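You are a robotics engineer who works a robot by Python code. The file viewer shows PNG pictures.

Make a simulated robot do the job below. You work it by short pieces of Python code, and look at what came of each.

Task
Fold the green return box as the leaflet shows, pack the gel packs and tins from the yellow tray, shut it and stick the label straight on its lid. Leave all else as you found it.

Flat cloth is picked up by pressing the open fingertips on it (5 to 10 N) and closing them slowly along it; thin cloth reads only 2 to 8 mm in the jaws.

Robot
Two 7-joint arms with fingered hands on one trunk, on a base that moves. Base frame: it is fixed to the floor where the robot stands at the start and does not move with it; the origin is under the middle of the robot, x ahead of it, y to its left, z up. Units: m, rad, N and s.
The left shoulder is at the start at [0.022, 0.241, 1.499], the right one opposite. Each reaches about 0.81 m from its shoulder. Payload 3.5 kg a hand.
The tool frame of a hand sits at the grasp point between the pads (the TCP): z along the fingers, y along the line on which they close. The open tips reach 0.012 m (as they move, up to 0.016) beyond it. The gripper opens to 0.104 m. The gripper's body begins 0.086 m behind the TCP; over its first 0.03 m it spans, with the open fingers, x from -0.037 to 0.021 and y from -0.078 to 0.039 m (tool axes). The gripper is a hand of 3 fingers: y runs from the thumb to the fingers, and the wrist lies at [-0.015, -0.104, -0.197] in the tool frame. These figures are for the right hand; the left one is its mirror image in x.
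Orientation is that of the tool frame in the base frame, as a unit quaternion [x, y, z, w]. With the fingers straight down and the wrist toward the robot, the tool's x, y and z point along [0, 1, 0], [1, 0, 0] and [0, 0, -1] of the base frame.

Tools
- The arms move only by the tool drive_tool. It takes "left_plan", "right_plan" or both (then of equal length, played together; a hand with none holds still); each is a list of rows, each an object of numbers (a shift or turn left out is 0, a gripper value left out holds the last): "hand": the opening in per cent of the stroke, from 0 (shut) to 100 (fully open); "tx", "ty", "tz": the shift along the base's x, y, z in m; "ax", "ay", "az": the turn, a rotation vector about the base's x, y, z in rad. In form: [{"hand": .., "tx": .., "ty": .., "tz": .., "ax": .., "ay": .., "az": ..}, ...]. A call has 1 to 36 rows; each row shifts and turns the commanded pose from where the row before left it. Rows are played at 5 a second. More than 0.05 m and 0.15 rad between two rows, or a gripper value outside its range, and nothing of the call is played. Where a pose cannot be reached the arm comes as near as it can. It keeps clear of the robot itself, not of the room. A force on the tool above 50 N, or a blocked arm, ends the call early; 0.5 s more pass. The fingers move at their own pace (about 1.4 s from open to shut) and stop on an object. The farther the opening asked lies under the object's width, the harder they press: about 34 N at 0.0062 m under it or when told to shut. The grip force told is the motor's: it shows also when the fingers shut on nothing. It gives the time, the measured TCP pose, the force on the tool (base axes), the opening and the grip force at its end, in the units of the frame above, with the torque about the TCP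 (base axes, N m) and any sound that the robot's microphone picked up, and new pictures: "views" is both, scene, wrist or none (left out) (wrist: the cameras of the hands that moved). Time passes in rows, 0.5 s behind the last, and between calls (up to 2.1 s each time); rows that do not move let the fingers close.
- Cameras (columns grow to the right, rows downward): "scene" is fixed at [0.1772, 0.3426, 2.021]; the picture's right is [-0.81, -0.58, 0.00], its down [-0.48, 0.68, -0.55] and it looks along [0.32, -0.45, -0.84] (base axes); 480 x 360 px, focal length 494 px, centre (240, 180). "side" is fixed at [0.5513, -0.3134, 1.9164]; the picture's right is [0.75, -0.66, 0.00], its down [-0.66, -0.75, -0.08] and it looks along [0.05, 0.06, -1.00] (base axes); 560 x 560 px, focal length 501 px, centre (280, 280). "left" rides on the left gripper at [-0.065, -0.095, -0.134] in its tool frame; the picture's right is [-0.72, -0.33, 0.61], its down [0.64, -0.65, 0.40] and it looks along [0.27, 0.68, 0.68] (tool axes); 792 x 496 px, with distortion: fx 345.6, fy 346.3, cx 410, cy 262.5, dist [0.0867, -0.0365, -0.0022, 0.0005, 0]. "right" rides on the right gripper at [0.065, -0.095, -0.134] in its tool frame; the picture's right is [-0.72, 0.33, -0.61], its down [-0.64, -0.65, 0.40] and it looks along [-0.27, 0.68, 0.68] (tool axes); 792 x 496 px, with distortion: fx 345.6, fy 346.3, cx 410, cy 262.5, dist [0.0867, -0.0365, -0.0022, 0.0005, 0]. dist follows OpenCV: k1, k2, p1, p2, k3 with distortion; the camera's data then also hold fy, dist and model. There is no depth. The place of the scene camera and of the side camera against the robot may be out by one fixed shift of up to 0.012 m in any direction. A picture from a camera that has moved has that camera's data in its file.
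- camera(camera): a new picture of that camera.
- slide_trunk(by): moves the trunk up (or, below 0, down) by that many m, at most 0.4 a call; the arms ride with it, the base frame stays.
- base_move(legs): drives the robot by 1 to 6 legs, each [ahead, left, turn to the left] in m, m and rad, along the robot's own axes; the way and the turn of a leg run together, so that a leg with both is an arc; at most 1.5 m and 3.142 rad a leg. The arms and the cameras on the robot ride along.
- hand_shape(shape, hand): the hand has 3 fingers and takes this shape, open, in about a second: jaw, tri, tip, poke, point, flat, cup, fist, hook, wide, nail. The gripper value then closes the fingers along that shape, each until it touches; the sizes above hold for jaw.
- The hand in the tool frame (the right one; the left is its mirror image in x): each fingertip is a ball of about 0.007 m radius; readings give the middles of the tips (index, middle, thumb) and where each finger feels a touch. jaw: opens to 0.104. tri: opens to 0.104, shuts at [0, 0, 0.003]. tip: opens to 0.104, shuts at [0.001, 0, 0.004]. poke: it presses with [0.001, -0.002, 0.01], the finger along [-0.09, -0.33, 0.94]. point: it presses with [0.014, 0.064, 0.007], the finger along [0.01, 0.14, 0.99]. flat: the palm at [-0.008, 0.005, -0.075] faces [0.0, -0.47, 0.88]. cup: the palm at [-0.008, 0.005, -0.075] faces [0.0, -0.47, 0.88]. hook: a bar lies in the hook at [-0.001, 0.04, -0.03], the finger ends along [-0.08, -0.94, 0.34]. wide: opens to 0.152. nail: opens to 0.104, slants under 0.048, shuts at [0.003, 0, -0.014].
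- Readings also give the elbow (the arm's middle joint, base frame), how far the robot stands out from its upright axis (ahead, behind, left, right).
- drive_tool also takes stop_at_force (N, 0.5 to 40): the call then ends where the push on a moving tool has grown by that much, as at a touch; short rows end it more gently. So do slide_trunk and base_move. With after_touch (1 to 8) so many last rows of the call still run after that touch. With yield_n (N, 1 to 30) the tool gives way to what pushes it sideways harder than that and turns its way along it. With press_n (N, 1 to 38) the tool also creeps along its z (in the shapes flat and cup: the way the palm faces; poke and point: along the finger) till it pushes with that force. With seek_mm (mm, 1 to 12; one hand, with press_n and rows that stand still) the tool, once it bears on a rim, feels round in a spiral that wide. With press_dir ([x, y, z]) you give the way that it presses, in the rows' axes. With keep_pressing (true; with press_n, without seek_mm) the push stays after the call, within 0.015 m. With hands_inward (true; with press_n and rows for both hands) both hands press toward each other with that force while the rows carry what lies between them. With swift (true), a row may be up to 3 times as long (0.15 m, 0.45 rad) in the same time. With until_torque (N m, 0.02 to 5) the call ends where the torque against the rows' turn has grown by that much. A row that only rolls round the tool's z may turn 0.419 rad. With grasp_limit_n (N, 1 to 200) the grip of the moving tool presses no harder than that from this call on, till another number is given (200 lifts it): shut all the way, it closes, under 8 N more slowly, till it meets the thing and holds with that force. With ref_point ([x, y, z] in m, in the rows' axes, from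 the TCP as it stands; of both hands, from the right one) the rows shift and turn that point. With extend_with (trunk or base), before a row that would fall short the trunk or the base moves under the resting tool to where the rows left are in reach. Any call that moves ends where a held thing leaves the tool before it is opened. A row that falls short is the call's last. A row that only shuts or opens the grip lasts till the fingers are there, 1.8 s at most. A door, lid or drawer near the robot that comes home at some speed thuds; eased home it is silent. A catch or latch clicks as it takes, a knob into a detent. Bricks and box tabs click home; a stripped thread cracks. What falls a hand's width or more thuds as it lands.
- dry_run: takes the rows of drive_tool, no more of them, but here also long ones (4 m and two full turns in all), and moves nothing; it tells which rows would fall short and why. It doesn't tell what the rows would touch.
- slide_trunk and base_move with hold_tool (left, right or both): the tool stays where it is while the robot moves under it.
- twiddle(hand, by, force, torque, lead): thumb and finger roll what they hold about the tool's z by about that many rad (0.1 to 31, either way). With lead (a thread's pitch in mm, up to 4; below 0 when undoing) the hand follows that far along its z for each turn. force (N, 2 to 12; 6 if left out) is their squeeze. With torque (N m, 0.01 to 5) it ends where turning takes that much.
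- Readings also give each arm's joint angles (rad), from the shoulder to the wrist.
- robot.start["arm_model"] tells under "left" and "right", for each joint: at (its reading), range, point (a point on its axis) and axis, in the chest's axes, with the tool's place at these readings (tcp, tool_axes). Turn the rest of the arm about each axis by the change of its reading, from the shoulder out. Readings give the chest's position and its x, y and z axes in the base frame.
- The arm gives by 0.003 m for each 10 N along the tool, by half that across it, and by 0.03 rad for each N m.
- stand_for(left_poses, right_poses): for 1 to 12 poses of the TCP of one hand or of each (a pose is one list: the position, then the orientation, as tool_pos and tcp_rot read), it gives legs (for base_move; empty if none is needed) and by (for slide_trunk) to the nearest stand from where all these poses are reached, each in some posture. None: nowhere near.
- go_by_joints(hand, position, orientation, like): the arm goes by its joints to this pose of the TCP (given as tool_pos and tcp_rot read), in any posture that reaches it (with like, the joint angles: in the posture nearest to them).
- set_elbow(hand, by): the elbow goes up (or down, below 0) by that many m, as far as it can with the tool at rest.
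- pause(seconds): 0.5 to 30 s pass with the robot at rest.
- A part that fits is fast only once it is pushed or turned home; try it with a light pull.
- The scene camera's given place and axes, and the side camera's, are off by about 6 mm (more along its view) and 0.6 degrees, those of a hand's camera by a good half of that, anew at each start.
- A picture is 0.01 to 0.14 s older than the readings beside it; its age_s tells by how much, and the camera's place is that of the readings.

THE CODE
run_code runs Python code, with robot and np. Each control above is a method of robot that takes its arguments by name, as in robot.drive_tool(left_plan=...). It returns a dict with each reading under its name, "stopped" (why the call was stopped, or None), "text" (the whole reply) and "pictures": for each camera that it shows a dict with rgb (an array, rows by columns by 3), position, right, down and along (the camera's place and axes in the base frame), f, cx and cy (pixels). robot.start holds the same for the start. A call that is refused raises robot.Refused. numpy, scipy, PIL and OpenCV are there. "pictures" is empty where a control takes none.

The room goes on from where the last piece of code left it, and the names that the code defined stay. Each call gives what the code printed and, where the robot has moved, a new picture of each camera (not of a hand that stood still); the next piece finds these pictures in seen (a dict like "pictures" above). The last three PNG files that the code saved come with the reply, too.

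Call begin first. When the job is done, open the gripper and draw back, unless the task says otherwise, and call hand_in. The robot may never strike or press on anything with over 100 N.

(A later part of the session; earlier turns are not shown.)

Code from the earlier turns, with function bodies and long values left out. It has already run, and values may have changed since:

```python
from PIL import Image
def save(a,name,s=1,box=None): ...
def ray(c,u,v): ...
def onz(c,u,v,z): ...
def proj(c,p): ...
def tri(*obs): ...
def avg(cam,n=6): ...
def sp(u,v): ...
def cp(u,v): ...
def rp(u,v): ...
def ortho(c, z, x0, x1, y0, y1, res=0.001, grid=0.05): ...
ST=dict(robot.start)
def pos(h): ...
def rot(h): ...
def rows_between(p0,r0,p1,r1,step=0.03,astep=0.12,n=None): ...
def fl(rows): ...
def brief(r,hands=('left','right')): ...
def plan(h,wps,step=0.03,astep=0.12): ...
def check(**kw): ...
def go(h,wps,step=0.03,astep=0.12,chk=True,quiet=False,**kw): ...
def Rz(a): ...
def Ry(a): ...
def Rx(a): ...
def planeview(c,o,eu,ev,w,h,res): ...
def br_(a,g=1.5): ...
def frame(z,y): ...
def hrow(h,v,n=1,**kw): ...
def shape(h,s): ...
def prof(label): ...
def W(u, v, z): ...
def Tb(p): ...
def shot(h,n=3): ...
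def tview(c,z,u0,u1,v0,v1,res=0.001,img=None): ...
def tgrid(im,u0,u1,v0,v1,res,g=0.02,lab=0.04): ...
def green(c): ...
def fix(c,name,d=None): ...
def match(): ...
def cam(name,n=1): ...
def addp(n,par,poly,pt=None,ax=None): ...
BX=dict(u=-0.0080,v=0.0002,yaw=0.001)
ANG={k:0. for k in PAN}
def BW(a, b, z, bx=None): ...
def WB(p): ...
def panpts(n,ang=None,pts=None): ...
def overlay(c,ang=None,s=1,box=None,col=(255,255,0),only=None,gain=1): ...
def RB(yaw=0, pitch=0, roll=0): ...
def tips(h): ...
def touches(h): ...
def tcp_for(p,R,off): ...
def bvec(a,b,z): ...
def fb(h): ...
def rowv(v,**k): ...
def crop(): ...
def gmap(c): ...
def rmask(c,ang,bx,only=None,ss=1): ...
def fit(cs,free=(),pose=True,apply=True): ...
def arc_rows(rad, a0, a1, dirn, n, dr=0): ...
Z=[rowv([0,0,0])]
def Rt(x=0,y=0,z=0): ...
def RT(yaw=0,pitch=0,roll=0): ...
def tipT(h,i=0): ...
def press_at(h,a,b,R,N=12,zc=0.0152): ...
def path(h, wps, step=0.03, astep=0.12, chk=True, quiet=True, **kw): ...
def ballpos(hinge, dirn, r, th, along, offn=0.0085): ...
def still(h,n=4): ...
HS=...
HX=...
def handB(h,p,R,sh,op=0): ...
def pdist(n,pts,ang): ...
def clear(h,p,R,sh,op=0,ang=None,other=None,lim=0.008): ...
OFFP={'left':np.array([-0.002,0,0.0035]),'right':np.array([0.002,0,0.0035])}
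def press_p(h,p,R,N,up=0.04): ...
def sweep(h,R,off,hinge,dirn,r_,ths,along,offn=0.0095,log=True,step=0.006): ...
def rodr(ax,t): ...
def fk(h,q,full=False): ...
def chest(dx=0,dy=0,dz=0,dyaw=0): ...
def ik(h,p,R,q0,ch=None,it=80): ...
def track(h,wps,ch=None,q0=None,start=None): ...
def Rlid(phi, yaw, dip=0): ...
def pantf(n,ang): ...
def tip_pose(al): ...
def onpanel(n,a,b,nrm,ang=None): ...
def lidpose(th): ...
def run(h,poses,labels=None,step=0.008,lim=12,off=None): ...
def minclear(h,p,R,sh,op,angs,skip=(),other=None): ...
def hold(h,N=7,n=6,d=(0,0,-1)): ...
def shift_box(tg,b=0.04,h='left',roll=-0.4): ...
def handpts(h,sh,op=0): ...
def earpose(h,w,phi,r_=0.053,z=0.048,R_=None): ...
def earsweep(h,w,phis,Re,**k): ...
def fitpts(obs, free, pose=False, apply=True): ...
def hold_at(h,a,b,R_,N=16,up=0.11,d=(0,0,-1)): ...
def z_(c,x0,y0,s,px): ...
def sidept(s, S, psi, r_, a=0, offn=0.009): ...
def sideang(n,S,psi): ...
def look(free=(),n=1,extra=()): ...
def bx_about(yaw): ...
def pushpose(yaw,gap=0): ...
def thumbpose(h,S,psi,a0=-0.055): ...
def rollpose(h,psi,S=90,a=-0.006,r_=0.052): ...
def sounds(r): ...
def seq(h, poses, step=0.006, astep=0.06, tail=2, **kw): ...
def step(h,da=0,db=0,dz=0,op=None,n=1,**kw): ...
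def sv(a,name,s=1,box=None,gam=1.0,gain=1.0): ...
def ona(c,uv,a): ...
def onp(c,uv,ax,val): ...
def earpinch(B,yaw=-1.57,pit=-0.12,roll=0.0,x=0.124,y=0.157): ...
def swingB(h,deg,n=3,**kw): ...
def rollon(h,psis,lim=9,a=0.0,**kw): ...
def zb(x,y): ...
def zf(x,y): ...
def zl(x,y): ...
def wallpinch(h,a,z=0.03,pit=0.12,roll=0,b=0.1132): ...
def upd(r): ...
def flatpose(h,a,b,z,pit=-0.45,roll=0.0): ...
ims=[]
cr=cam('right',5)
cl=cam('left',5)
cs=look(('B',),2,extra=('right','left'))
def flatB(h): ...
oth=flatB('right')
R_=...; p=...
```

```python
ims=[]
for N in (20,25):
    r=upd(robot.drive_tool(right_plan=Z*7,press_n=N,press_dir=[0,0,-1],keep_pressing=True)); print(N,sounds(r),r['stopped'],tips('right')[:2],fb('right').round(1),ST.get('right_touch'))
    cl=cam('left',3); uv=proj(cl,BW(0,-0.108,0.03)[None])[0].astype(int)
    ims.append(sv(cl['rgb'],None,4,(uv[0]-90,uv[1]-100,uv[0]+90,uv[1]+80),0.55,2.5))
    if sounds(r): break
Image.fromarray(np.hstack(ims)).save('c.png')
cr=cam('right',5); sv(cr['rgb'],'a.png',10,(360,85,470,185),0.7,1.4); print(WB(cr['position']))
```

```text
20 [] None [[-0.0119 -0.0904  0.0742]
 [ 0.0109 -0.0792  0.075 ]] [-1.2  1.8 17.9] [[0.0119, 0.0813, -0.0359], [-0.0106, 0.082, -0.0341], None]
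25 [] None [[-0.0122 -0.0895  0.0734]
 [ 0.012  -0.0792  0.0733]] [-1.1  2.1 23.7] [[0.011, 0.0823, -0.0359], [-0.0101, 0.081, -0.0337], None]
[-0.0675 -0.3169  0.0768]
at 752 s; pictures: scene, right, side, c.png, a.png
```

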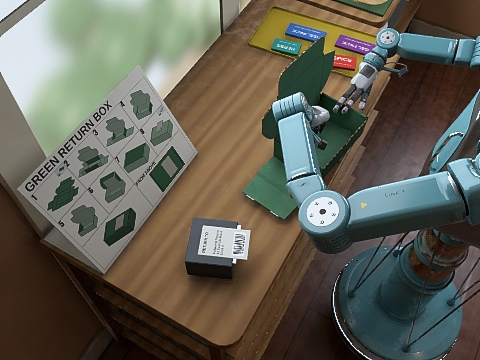

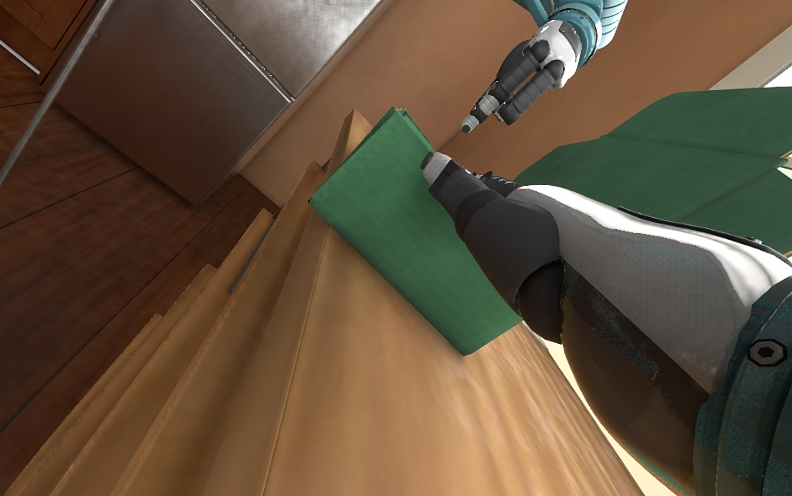

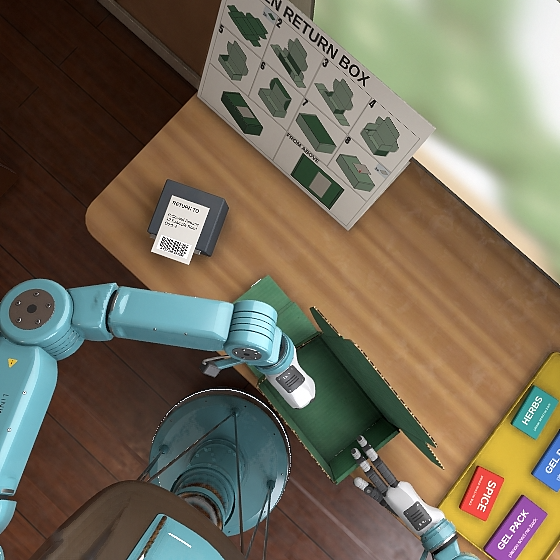

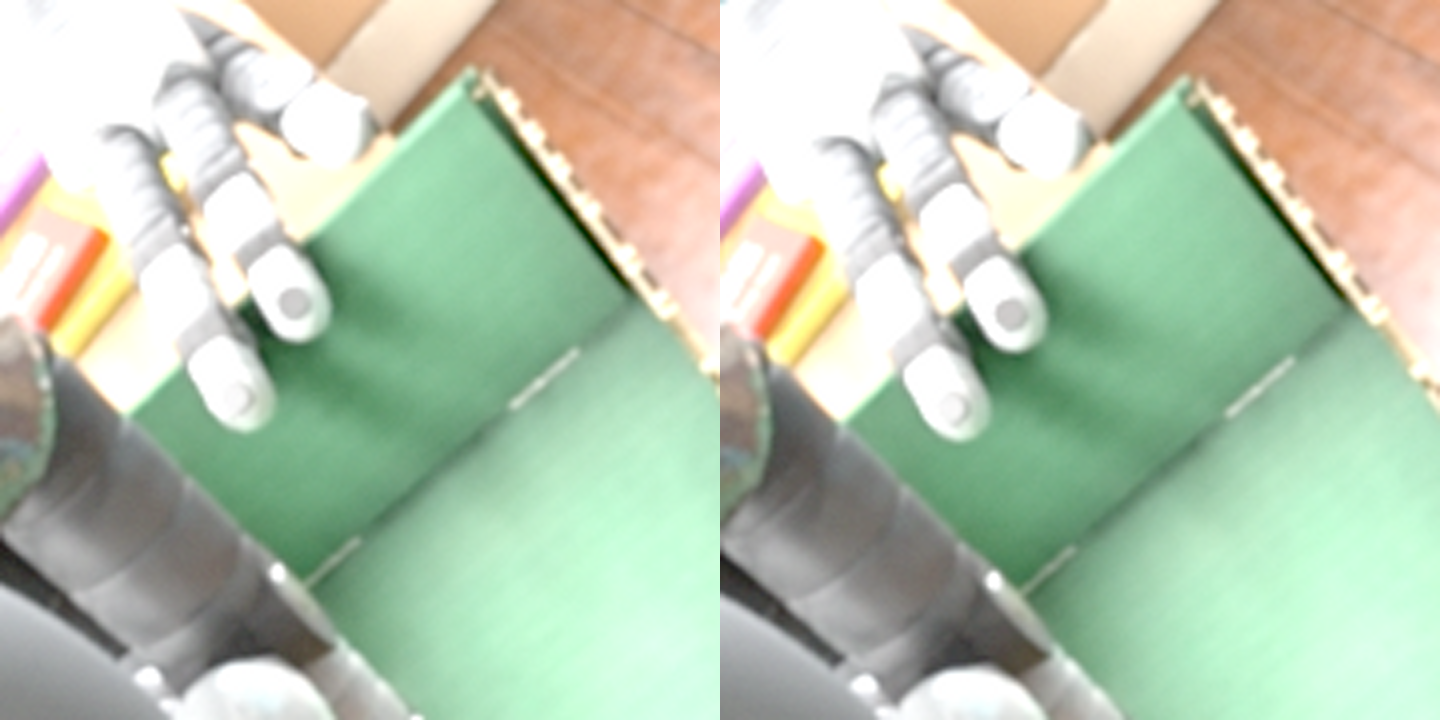

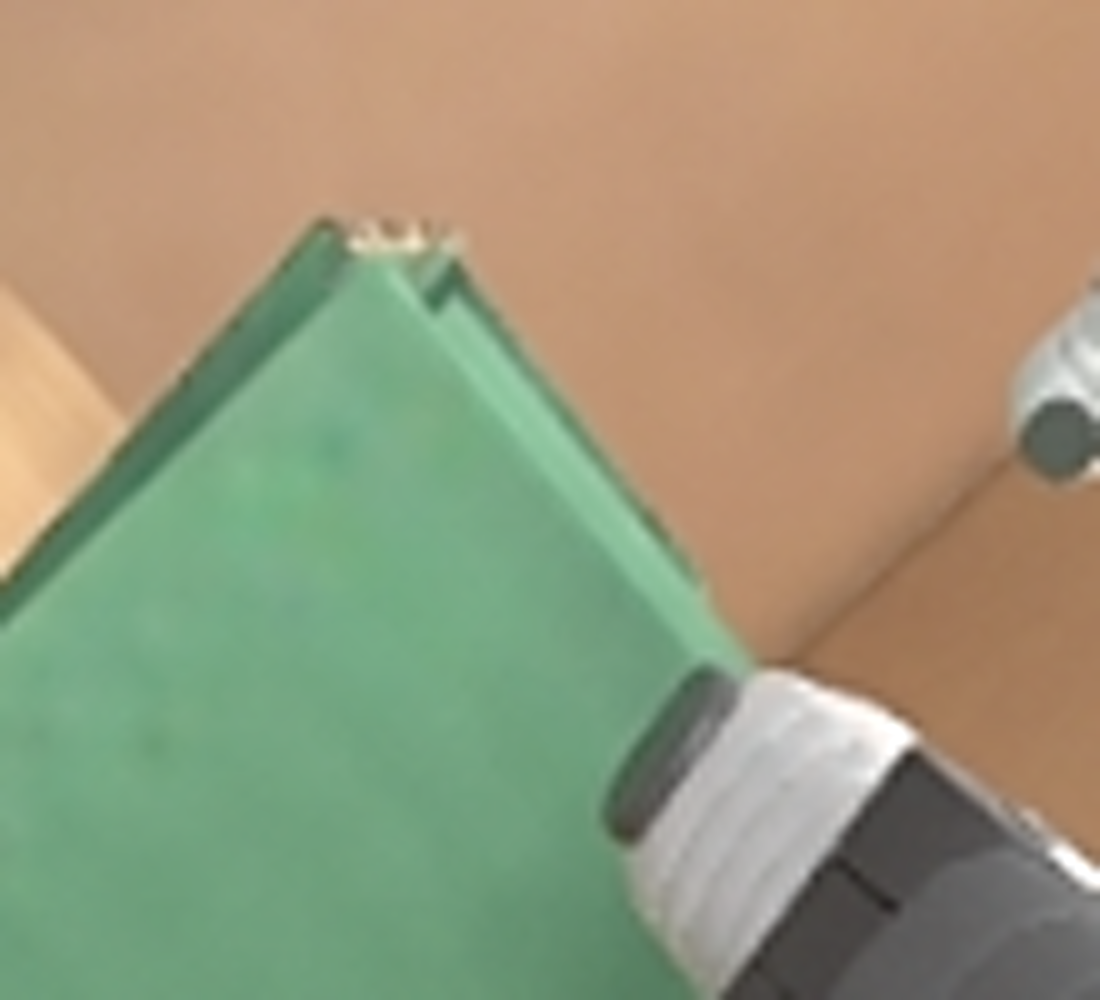

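```python
r=upd(robot.drive_tool(right_plan=Z*6,press_n=16,press_dir=[0,0,-1],keep_pressing=True)); print(tips('right')[:2],fb('right').round(1))
shape('left','point'); print(ST['left_fingertips'],ST['left_width'])
hrow('left',0); print(ST['left_fingertips'],ST['left_width'])
print(HS.keys(),HX)
cl=cam('left',1); sv(cl['rgb'],'c.png',1.5)
```

```text
[[-0.0123 -0.0918  0.0751]
 [ 0.0092 -0.0786  0.0791]] [-1.2  1.7 21.1]
[[-0.0143, 0.0656, -0.0012], [0.0092, -0.0072, -0.0538], [-0.0187, 0.0326, -0.0282]] 0.0
[[-0.0145, 0.0635, -0.0002], [0.0101, -0.0069, -0.0584], [-0.017, 0.0312, -0.027]] 0.0
dict_keys([('jaw', 100), ('jaw', 37), ('jaw', 0), ('nail', 45), ('nail', 0), ('poke', 0), ('point', 0), ('wide', 100), ('flat', 0), ('nail', 54)]) {'jaw': [0.008, 0.007, 0.006, -0.016, -0.013, -0.011, 0.004, 0.002, 0], 'nail': [0.007, 0.003, 0.001, -0.015, -0.011, -0.009, 0.004, 0.002, 0], 'poke': [0.007, 0.004, 0.002, -0.015, -0.011, -0.009, 0.005, 0.007, 0.007], 'point': [0.012, 0.013, 0.014, -0.015, -0.011, -0.01, 0.012, 0.016, 0.017], 'wide': [0.008, 0.007, 0.006, -0.016, -0.013, -0.011, 0.004, 0.002, 0], 'flat': [0.012, 0.012, 0.012, -0.015, -0.013, -0.011, 0.03, 0.042, 0.05]}
at 756 s; pictures: scene, side, c.png
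```

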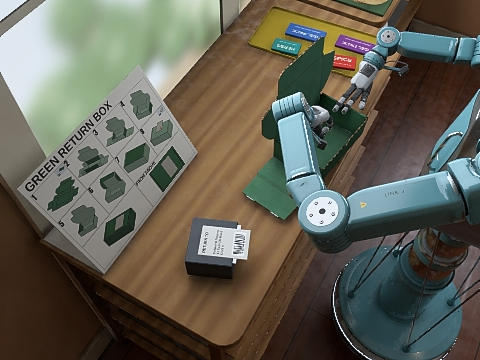

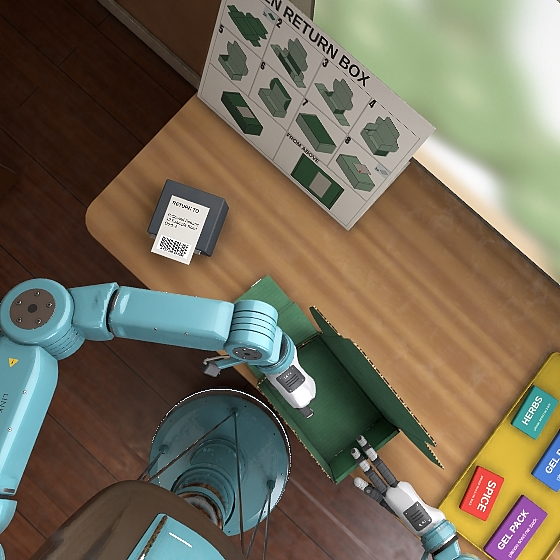

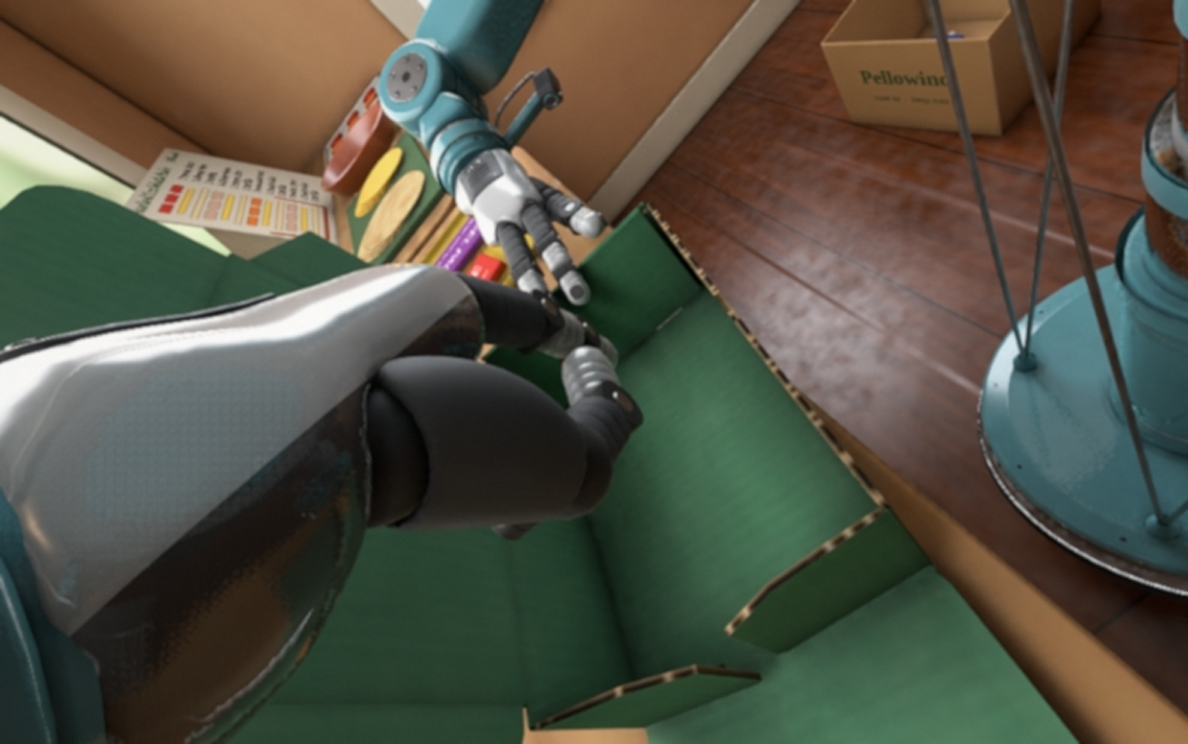

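```python
OFFPT={'left':np.array([-0.0143,0.0642,-0.0005]),'right':np.array([0.0143,0.0642,-0.0005])}
oth=flatB('right')
for a in (-0.04,-0.045,0.03):
  for yaw,pit,rl in ((-1.5,-0.3,0),(-1.5,-0.4,0),(-1.35,-0.35,0),(-1.5,-0.35,0.12)):
    R_=RB(yaw,pit,rl); p=tcp_for(BW(a,-0.102,0.018),R_,OFFPT['left'])
    print(a,yaw,pit,rl,clear('left',p,R_,'point',0,dict(ANG,TR=90,IR=90),oth,lim=0.005))
```

```text
-0.04 -1.5 -0.3 0 ['idx2-eFR 4.0', 'idx2-IR 0.5', 'idx0-OTHER.fl 16.3']
-0.04 -1.5 -0.4 0 ['cam-F 2.8', 'idx2-eFR 3.9', 'idx2-IR 0.4', 'idx0-OTHER.fl 19.5']
-0.04 -1.35 -0.35 0 ['thb0-F 1.1', 'idx2-eFR 4.0', 'idx2-IR 0.5', 'idx0-OTHER.fl 20.9']
-0.04 -1.5 -0.35 0.12 ['idx2-eFR 4.0', 'idx2-IR 0.5', 'idx0-OTHER.fl 21.5']
-0.045 -1.5 -0.3 0 ['idx2-eFR 4.0', 'idx2-IR 0.5', 'idx0-OTHER.fl 20.4']
-0.045 -1.5 -0.4 0 ['idx2-eFR 3.9', 'idx2-IR 0.4', 'idx0-OTHER.fl 23.3']
-0.045 -1.35 -0.35 0 ['thb0-F -3.9', 'idx2-eFR 4.0', 'idx2-IR 0.5']
-0.045 -1.5 -0.35 0.12 ['idx2-eFR 4.0', 'idx2-IR 0.5']
0.03 -1.5 -0.3 0 ['wrist-lid -17.8', 'wrist-tuck 0.2', 'wrist-wL -20.0', 'idx2-eBR 3.2', 'idx2-IR 0.5', 'idx0-OTHER.fl 7.7']
0.03 -1.5 -0.4 0 ['wrist-lid -13.8', 'cam-eFL 0.1', 'wrist-wL -20.4', 'idx2-eBR 3.1', 'idx2-IR 0.4', 'idx0-OTHER.fl 10.5']
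0.03 -1.35 -0.35 0 ['cam-F -0.2', 'idx2-eBR 3.2', 'idx2-IR 0.5', 'idx0-OTHER.fl 4.9']
0.03 -1.5 -0.35 0.12 ['wrist-lid -1.5', 'cam-eFL 4.8', 'wrist-wL -4.7', 'idx2-eBR 3.2', 'idx2-IR 0.5', 'idx0-OTHER.fl 4.5']
at 756 s; pictures: none, as the robot has not moved
```

```python
R_=RB(-1.52,-0.3); pp=lambda b,z=0.018: tcp_for(BW(-0.036,b,z),R_,OFFPT['left'])
path('left',[(pp(-0.04,0.10),R_),(pp(-0.05,0.03),R_),(pp(-0.078),R_)],step=0.015); print(tips('left')[0],fb('left').round(1),fb('right').round(1))
for b in (-0.090,-0.096,-0.101,-0.105):
    r=seq('left',[(pp(b),R_,None)],step=0.003)
    if sounds(r) or np.linalg.norm(fb('left'))>9: break
cl=cam('left',4); uv=proj(cl,BW(-0.02,-0.108,0.03)[None])[0].astype(int)
sv(cl['rgb'],'c.png',4,(uv[0]-110,uv[1]-120,uv[0]+130,uv[1]+110),0.55,2.5)
```

```text
[-0.0345 -0.0778  0.0165] [0.9 0.5 0.4] [-0.9  1.9 15.1]
F [0.3 2.5 1.3] other [-0.3  1.7 14.8] w 0.096 grip 0.0 touch [[-0.01, 0.0682, 0.0054], None, None]
[[-0.0364 -0.086   0.0155]
 [-0.0175 -0.0026  0.0521]
 [-0.0423 -0.0495  0.0334]]
F [-0.7  4.5  0.7] other [ 0.  -0.9 14.8] w 0.096 grip 0.1 touch [[-0.0097, 0.0683, 0.0053], None, None]
[[-0.035  -0.0946  0.0154]
 [-0.0147 -0.0102  0.0515]
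 [-0.0396 -0.0572  0.0328]]
F [-0.7  9.   2.4] other [ 0.3 -3.1 15.4] w 0.096 grip 0.2 touch [[-0.0088, 0.0655, 0.0061], None, None]
[[-0.0353 -0.0955  0.0175]
 [-0.0155 -0.0134  0.0529]
 [-0.0405 -0.0603  0.0343]]
at 764 s; pictures: scene, left, side, c.png
```

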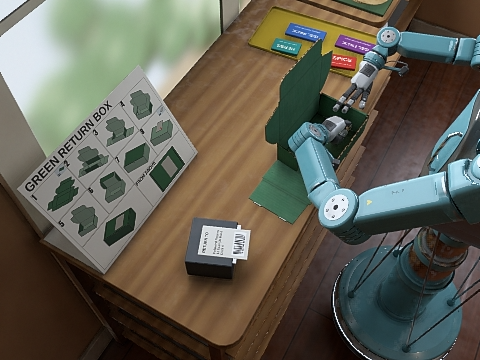

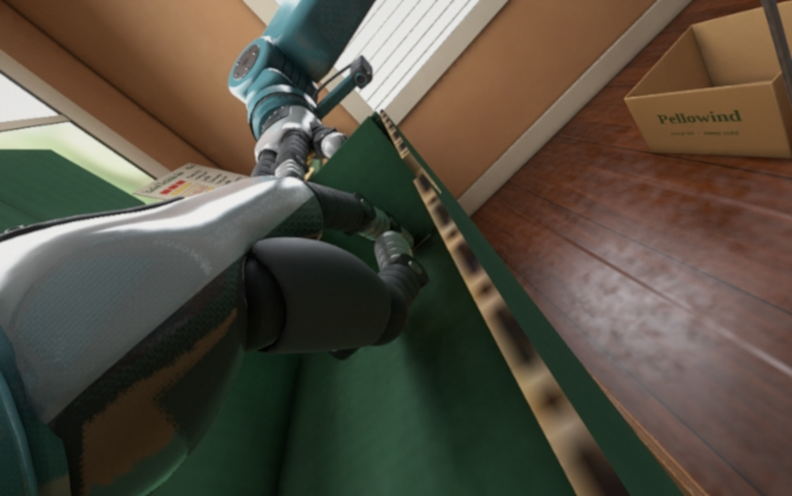

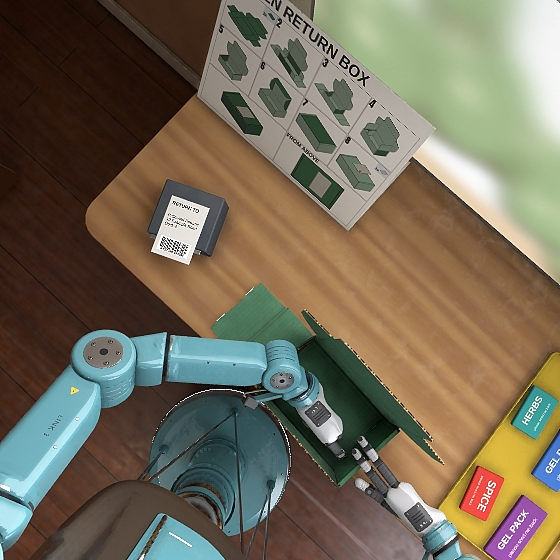

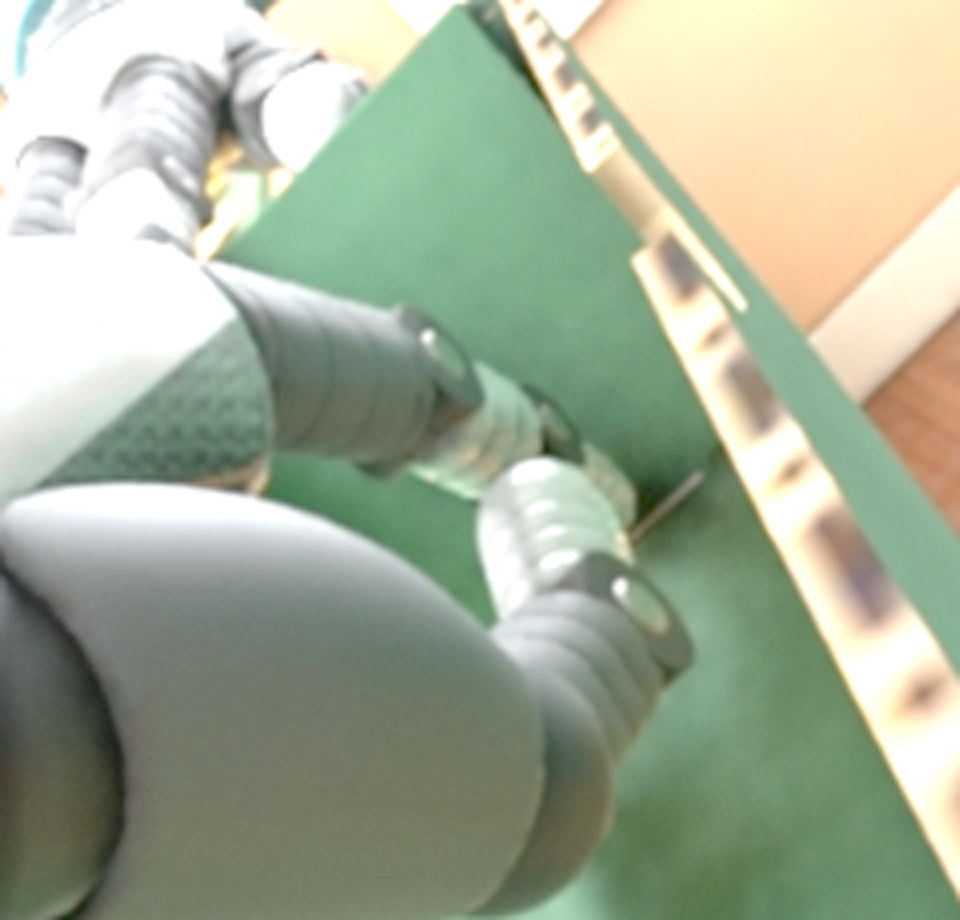

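```python
path('left',[(pp(-0.075),R_),(pp(-0.04,0.05),R_),(pp(0.0,0.10),RB(-1.5,-0.1))],step=0.012)
BX.update(yaw=-0.08,u=-0.133)
cs=look(('B',),1); cs=look(('B','F'),2,extra=('right','left'))
cl=cam('left',4); uv=proj(cl,BW(0,-0.108,0.03)[None])[0].astype(int)
sv(cl['rgb'],'c.png',5,(uv[0]-100,uv[1]-110,uv[0]+110,uv[1]+90),0.55,2.5)
print(tips('right'),fb('right').round(1))
save(overlay(cs[0],s=3,box=(190,250,460,520)),'b.png')
```

```text
{'u': -0.1274, 'v': -0.0063, 'yaw': -0.0914} {'B': 85.9} -17937 -17937
{'u': -0.1295, 'v': -0.006, 'yaw': -0.0979} {'B': 85.8, 'F': 88.5} -154822 -154822
[[-0.013  -0.0896  0.0754]
 [ 0.0105 -0.0803  0.0739]
 [-0.0446 -0.1346  0.0717]] [-1.  -1.6 15.5]
at 767 s; pictures: scene, right, left, side, c.png, b.png
```

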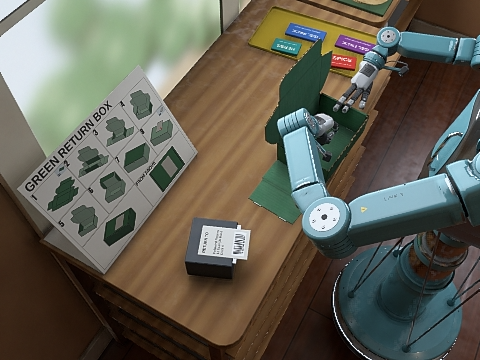

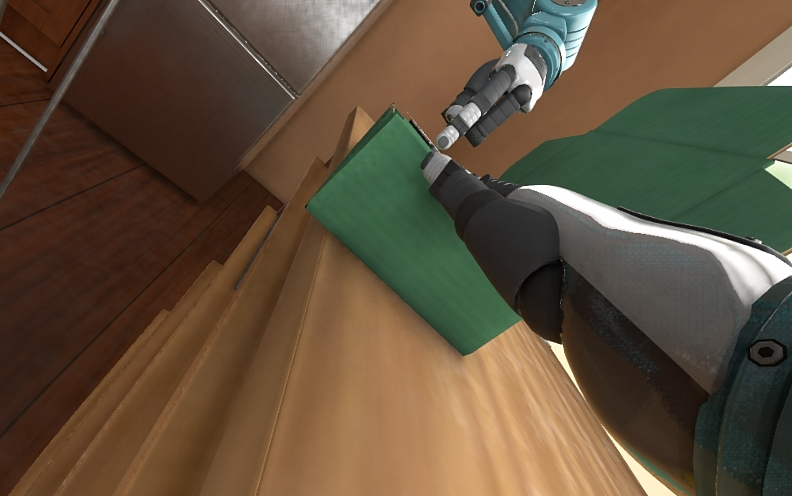

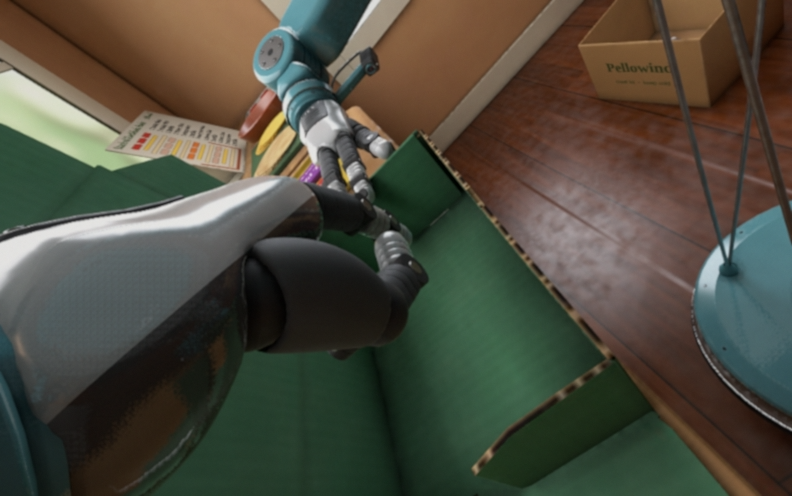

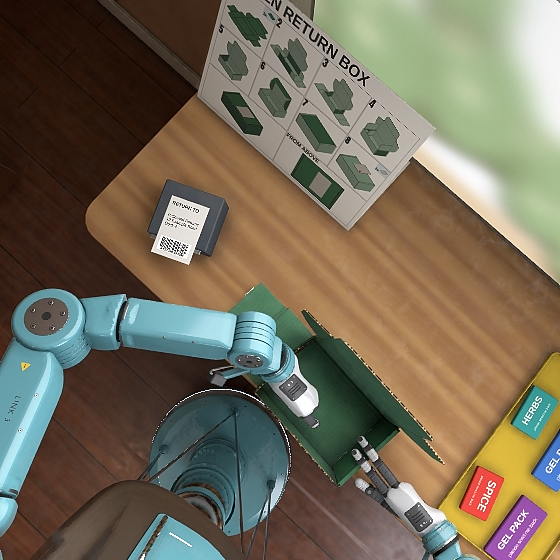

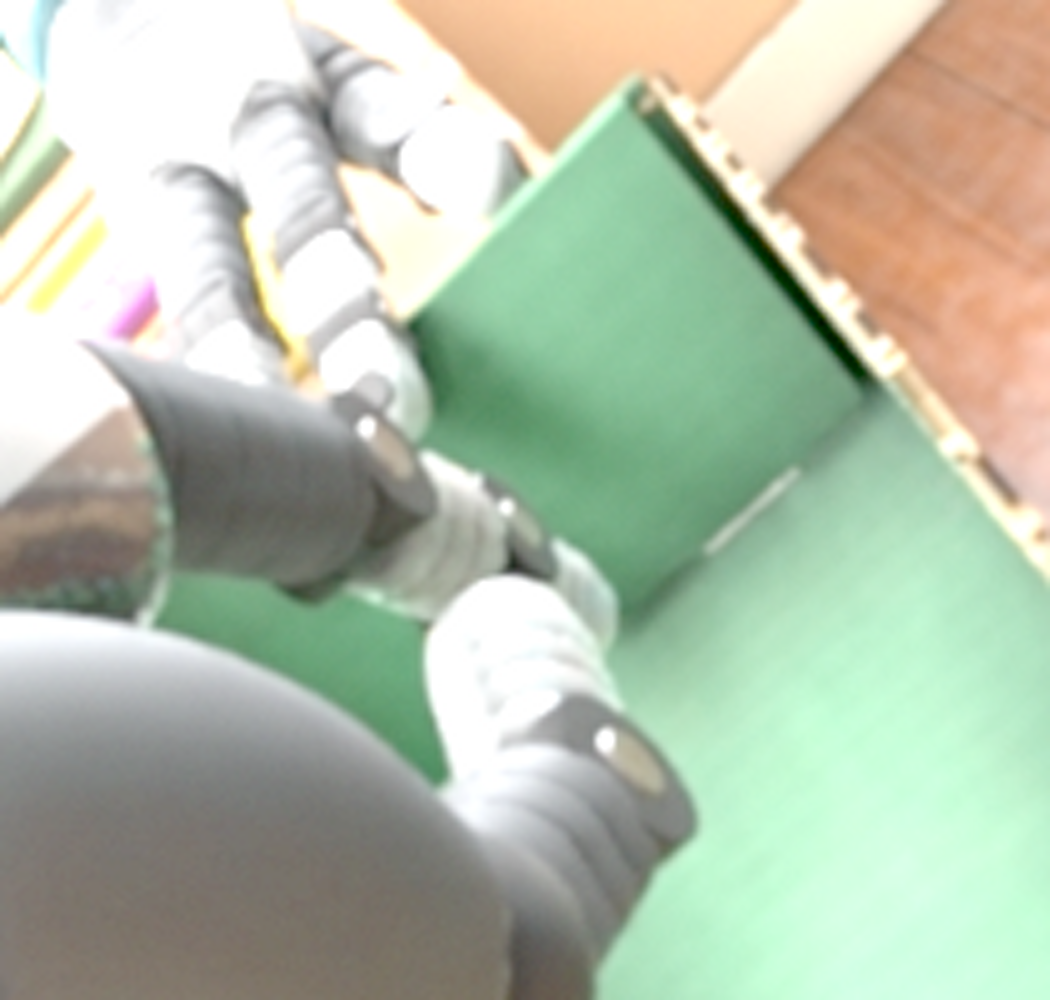

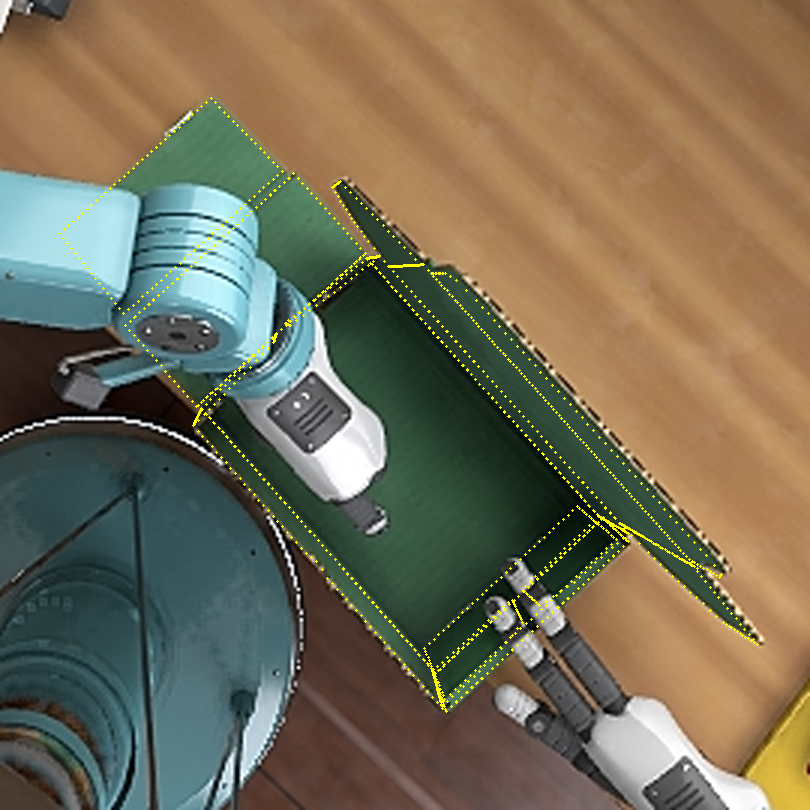

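```python
def zc(x,y): return (uv[0]-100+(x+.5)/5-.5,uv[1]-110+(y+.5)/5-.5)
for n,q in dict(tab0=(708,552),tab1=(798,470),corner=(862,385)).items(): print(n,[onp(cl,zc(*q),2,z).round(4).tolist() for z in (0.003,0.006)])
oth=flatB('right'); an=dict(ANG,TR=90,IR=90)
def xpinch(a,z=0.025,yaw=-1.5,pit=0.0,rl=0.1):
    R_=RB(yaw,pit,rl); return tcp_for(BW(a,-0.1132,z),R_,[0.002,0,0.0035]),R_
for a in (0.045,0.035):
  for yaw,pit,rl in ((-1.5,0.1,0.1),(-1.5,0.1,0.2),(-1.4,0.1,0.1),(-1.5,0.0,0.25)):
    p,R_=xpinch(a,0.026,yaw,pit,rl); print(a,yaw,pit,rl,clear('left',p,R_,'jaw',10,an,oth,lim=0.005))
```

```text
tab0 [[-0.0279, -0.1015, 0.003], [-0.0287, -0.0975, 0.006]]
tab1 [[-0.0508, -0.1017, 0.003], [-0.0513, -0.0977, 0.006]]
corner [[-0.0696, -0.1081, 0.003], [-0.0697, -0.104, 0.006]]
0.045 -1.5 0.1 0.1 ['wrist-lid 1.9', 'wrist-tuck -0.3', 'mid2-eBR 1.0', 'mid2-SR -2.4', 'thb2-IR -1.6', 'thb1-OTHER.fl 2.7']
0.045 -1.5 0.1 0.2 ['mid2-eBR 1.0', 'mid2-SR -2.4', 'thb2-IR -1.6', 'thb1-OTHER.fl -2.9']
0.045 -1.4 0.1 0.1 ['mid2-eBR -0.0', 'mid2-SR -3.4', 'thb1-TR 4.6', 'thb2-IR -1.9', 'thb1-OTHER.fl 0.4']
0.045 -1.5 0.0 0.25 ['mid2-eBR 1.1', 'mid2-SR -2.2', 'thb2-IR -1.4', 'thb0-OTHER.fl -6.1']
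0.035 -1.5 0.1 0.1 ['thb2-eBR 1.2', 'mid2-SR -2.4', 'thb2-IR -1.6', 'thb1-OTHER.fl -6.7']
0.035 -1.5 0.1 0.2 ['thb2-eBR 1.1', 'mid2-SR -2.4', 'thb2-IR -1.6', 'thb1-OTHER.fl -11.8']
0.035 -1.4 0.1 0.1 ['mid2-eBR 0.1', 'mid2-SR -3.4', 'thb1-TR 4.6', 'thb2-IR -1.9', 'thb1-OTHER.fl -9.1']
0.035 -1.5 0.0 0.25 ['mid2-eBR 1.3', 'mid2-SR -2.2', 'thb2-IR -1.4', 'thb1-OTHER.fl -13.5']
at 767 s; pictures: none, as the robot has not moved
```

```python
r=path('right',[(pos('right')+[0,0,0.04],None),(pos('right')+[0,0,0.055]+bvec(-0.032,-0.03,0),None)],step=0.01); print(fb('right').round(1),tips('right')[1])
shape('left','jaw'); hrow('left',42)
cs=look(('B','F','SR'),2,extra=('right','left'))
p,R_=xpinch(0.03,0.026,-1.55,0.1,0.1)
print(clear('left',p,R_,'jaw',42,ANG,flatB('right'),lim=0.005),clear('left',p+[0,0,0.04],R_,'jaw',42,ANG,flatB('right'),lim=0.005),clear('left',p+[0,0,0.08],R_,'jaw',42,ANG,flatB('right'),lim=0.005))
track('left',[(p+[0,0,0.085],R_),(p,R_)])
```

```text
[ 0.2 -0.  -0.9] [-0.0225 -0.1075  0.1171]
{'u': -0.1313, 'v': -0.0086, 'yaw': -0.1019} {'B': 85.0, 'F': 90.6, 'SR': 89.5} -129809 -129809
['palm-OTHER.fl 10.9'] ['idx0-OTHER.fl 17.6'] ['idx1-OTHER.fl 24.2']
  err 0.000 [ 1.26 -0.01 -1.47  1.25  1.35 -1.02 -0.48] elbow [-0.23  0.21  1.24]
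  err 0.000 [ 1.12 -0.06 -1.53  1.06  1.33 -0.88 -0.63] elbow [-0.25  0.2   1.2 ]
at 772 s; pictures: scene, right, left, side
```

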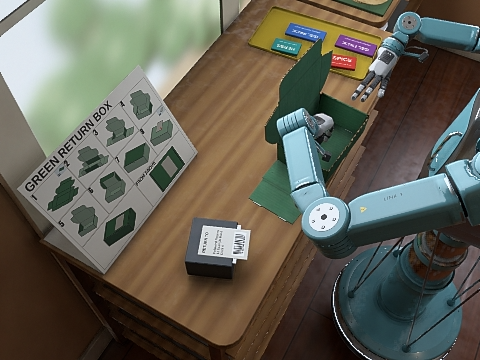

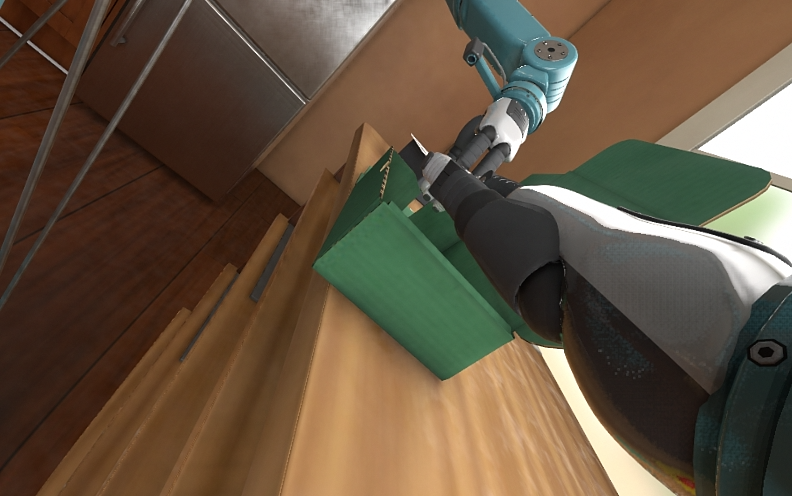

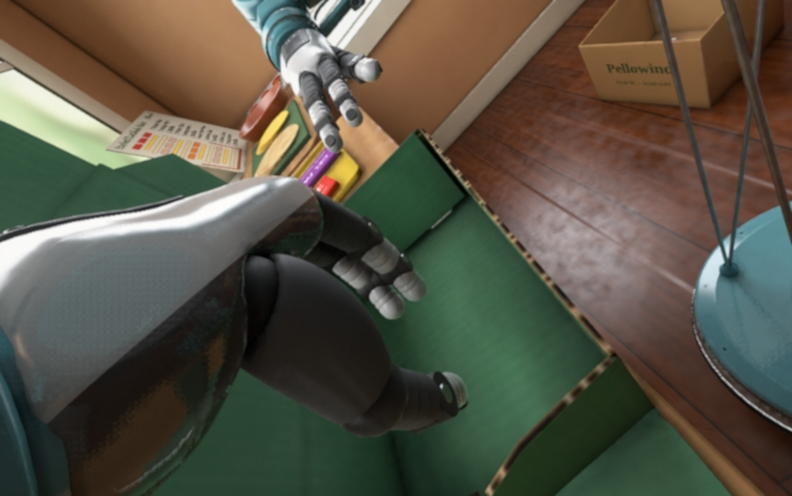

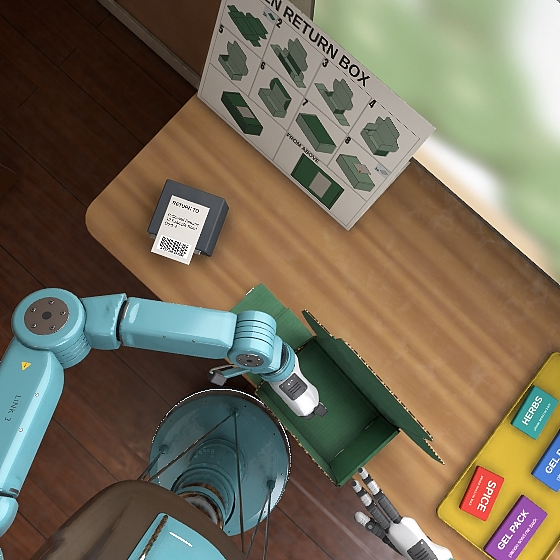

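```python
path('left',[(p+[0,0,0.085]+bvec(0,0.05,0),R_),(p+[0,0,0.085],R_),(p+[0,0,0.045],R_)],step=0.02)
path('left',[(p,R_)],step=0.005,stop_at_force=4); print(tips('left'),fb('left').round(1))
r=hrow('left',0,n=1,grasp_limit_n=15); print(sounds(r),ST['left_width'],ST['left_grasp_force'],fb('left').round(1),tips('left'),ST.get('left_touch'))
cl=cam('left',6); uv=proj(cl,BW(-0.04,-0.108,0.03)[None])[0].astype(int); print(uv,WB(cl['position']))
sv(cl['rgb'],'c.png',5,(uv[0]-110,uv[1]-110,uv[0]+110,uv[1]+100),0.6,2.5)
```

```text
[[ 0.0222 -0.1411  0.0232]
 [ 0.0401 -0.1401  0.0254]
 [ 0.0269 -0.083   0.0304]] [-0.6 -0.2 -0.1]
[] 0.0086 15.4 [ 0.2  0.3 -0.2] [[ 0.0207 -0.1211  0.0257]
 [ 0.0391 -0.1212  0.0273]
 [ 0.0266 -0.102   0.03  ]] [[-0.007, 0.0034, 0.0046], [0.0106, 0.004, 0.0036], [-0.0013, -0.005, 0.0018]]
[537 250] [-0.0521 -0.0377  0.1639]
at 780 s; pictures: scene, left, side, c.png
```

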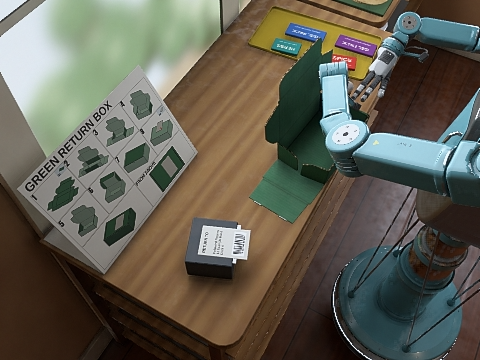

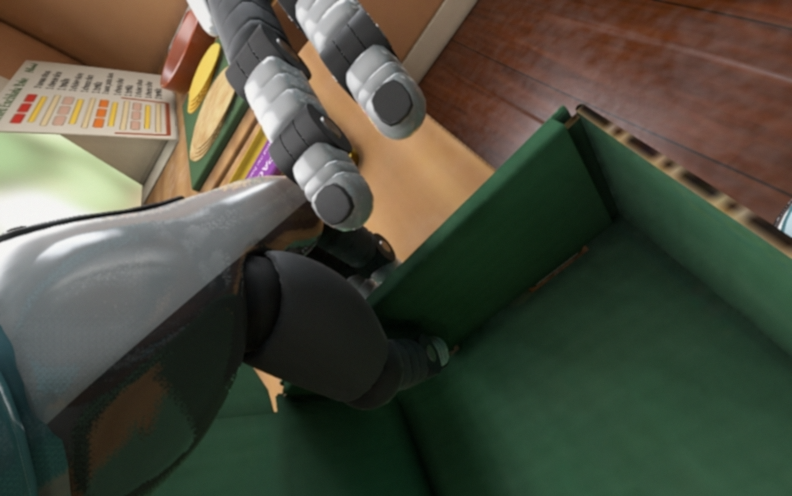

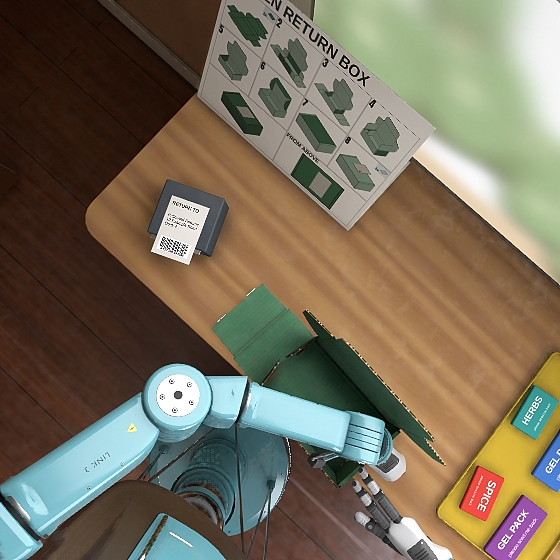

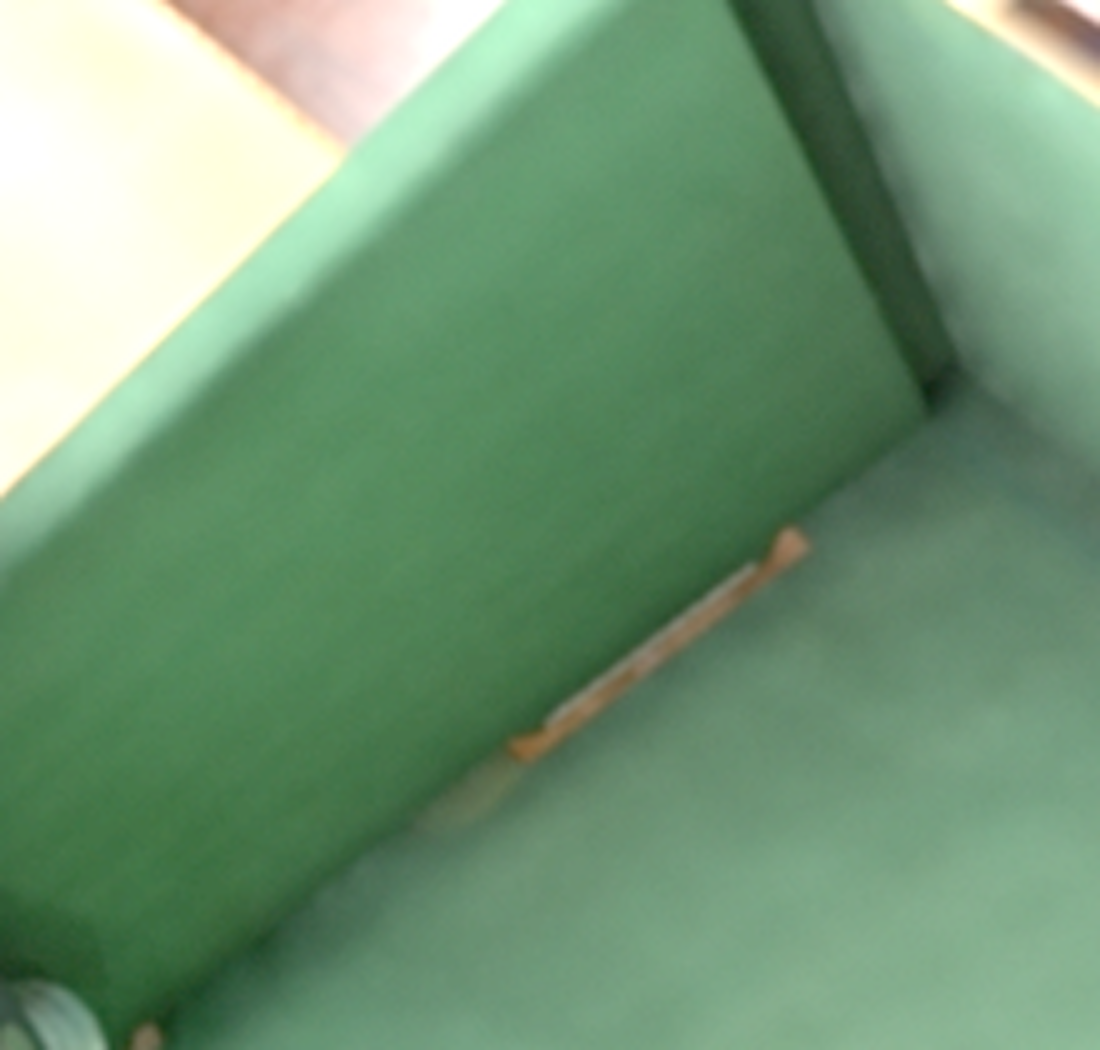

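```python
p,R_=flatpose('right',-0.026,-0.112,0.085,pit=-0.42,roll=0.05)
path('right',[(p+[0,0,0.012],R_)],step=0.012,stop_at_force=3)
path('right',[(p-[0,0,0.014],R_)],step=0.002,stop_at_force=2); print(tips('right'),ST.get('right_touch'))
ims=[]
for N in (8,16,24):
    r=upd(robot.drive_tool(right_plan=Z*8,press_n=N,press_dir=[0,0,-1])); print(N,sounds(r),r['stopped'],tips('right')[1],fb('right').round(1),fb('left').round(1),ST.get('right_touch'))
    cl=cam('left',3)
    ims.append(sv(cl['rgb'],None,3,(uv[0]-70,uv[1]-160,uv[0]+100,uv[1]+80),0.6,2.5))
    if sounds(r): break
Image.fromarray(np.hstack(ims)).save('c.png')
```

```text
time: 785.6 | Rtool_pos: [0.4518, -0.672, 0.9154] | Rtcp_rot: [0.004, 0.977, 0.213, -0.026] | Rforce: [0.3, 0.5, 5.4] | Rwrist_torque: [0.32, 0.01, 0.04] | Rwidth: 0.0 | Rgrasp_force: 0.0 | Rtouch: [[0.0109, 0.0851, -0.0269], -, -] | stopped in row 14 (right hand): the force on the tool changed by as much as was asked; the commanded pose now lies on the row's line, as far along as the tool got
[[-0.0462 -0.0965  0.0795]
 [-0.0253 -0.0861  0.0763]
 [-0.0771 -0.143   0.0837]] [[0.0109, 0.0851, -0.0269], None, None]
8 [] None [-0.0232 -0.0838  0.0757] [0.  0.1 4.3] [ 0.4 -0.6 -0.1] [[0.0113, 0.0849, -0.0322], [-0.0111, 0.0862, -0.0335], None]
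16 [] None [-0.0238 -0.0859  0.0729] [-0.7  1.2 14. ] [ 1.6 -1.3 -0.1] [[0.0121, 0.0839, -0.0326], [-0.0114, 0.0851, -0.0336], None]
24 [] None [-0.0232 -0.0845  0.0713] [-1.3  1.9 21.8] [ 2.1 -1.   0.1] [[0.0113, 0.0837, -0.0324], [-0.0104, 0.0855, -0.0334], None]
at 792 s; pictures: scene, right, side, c.png
```

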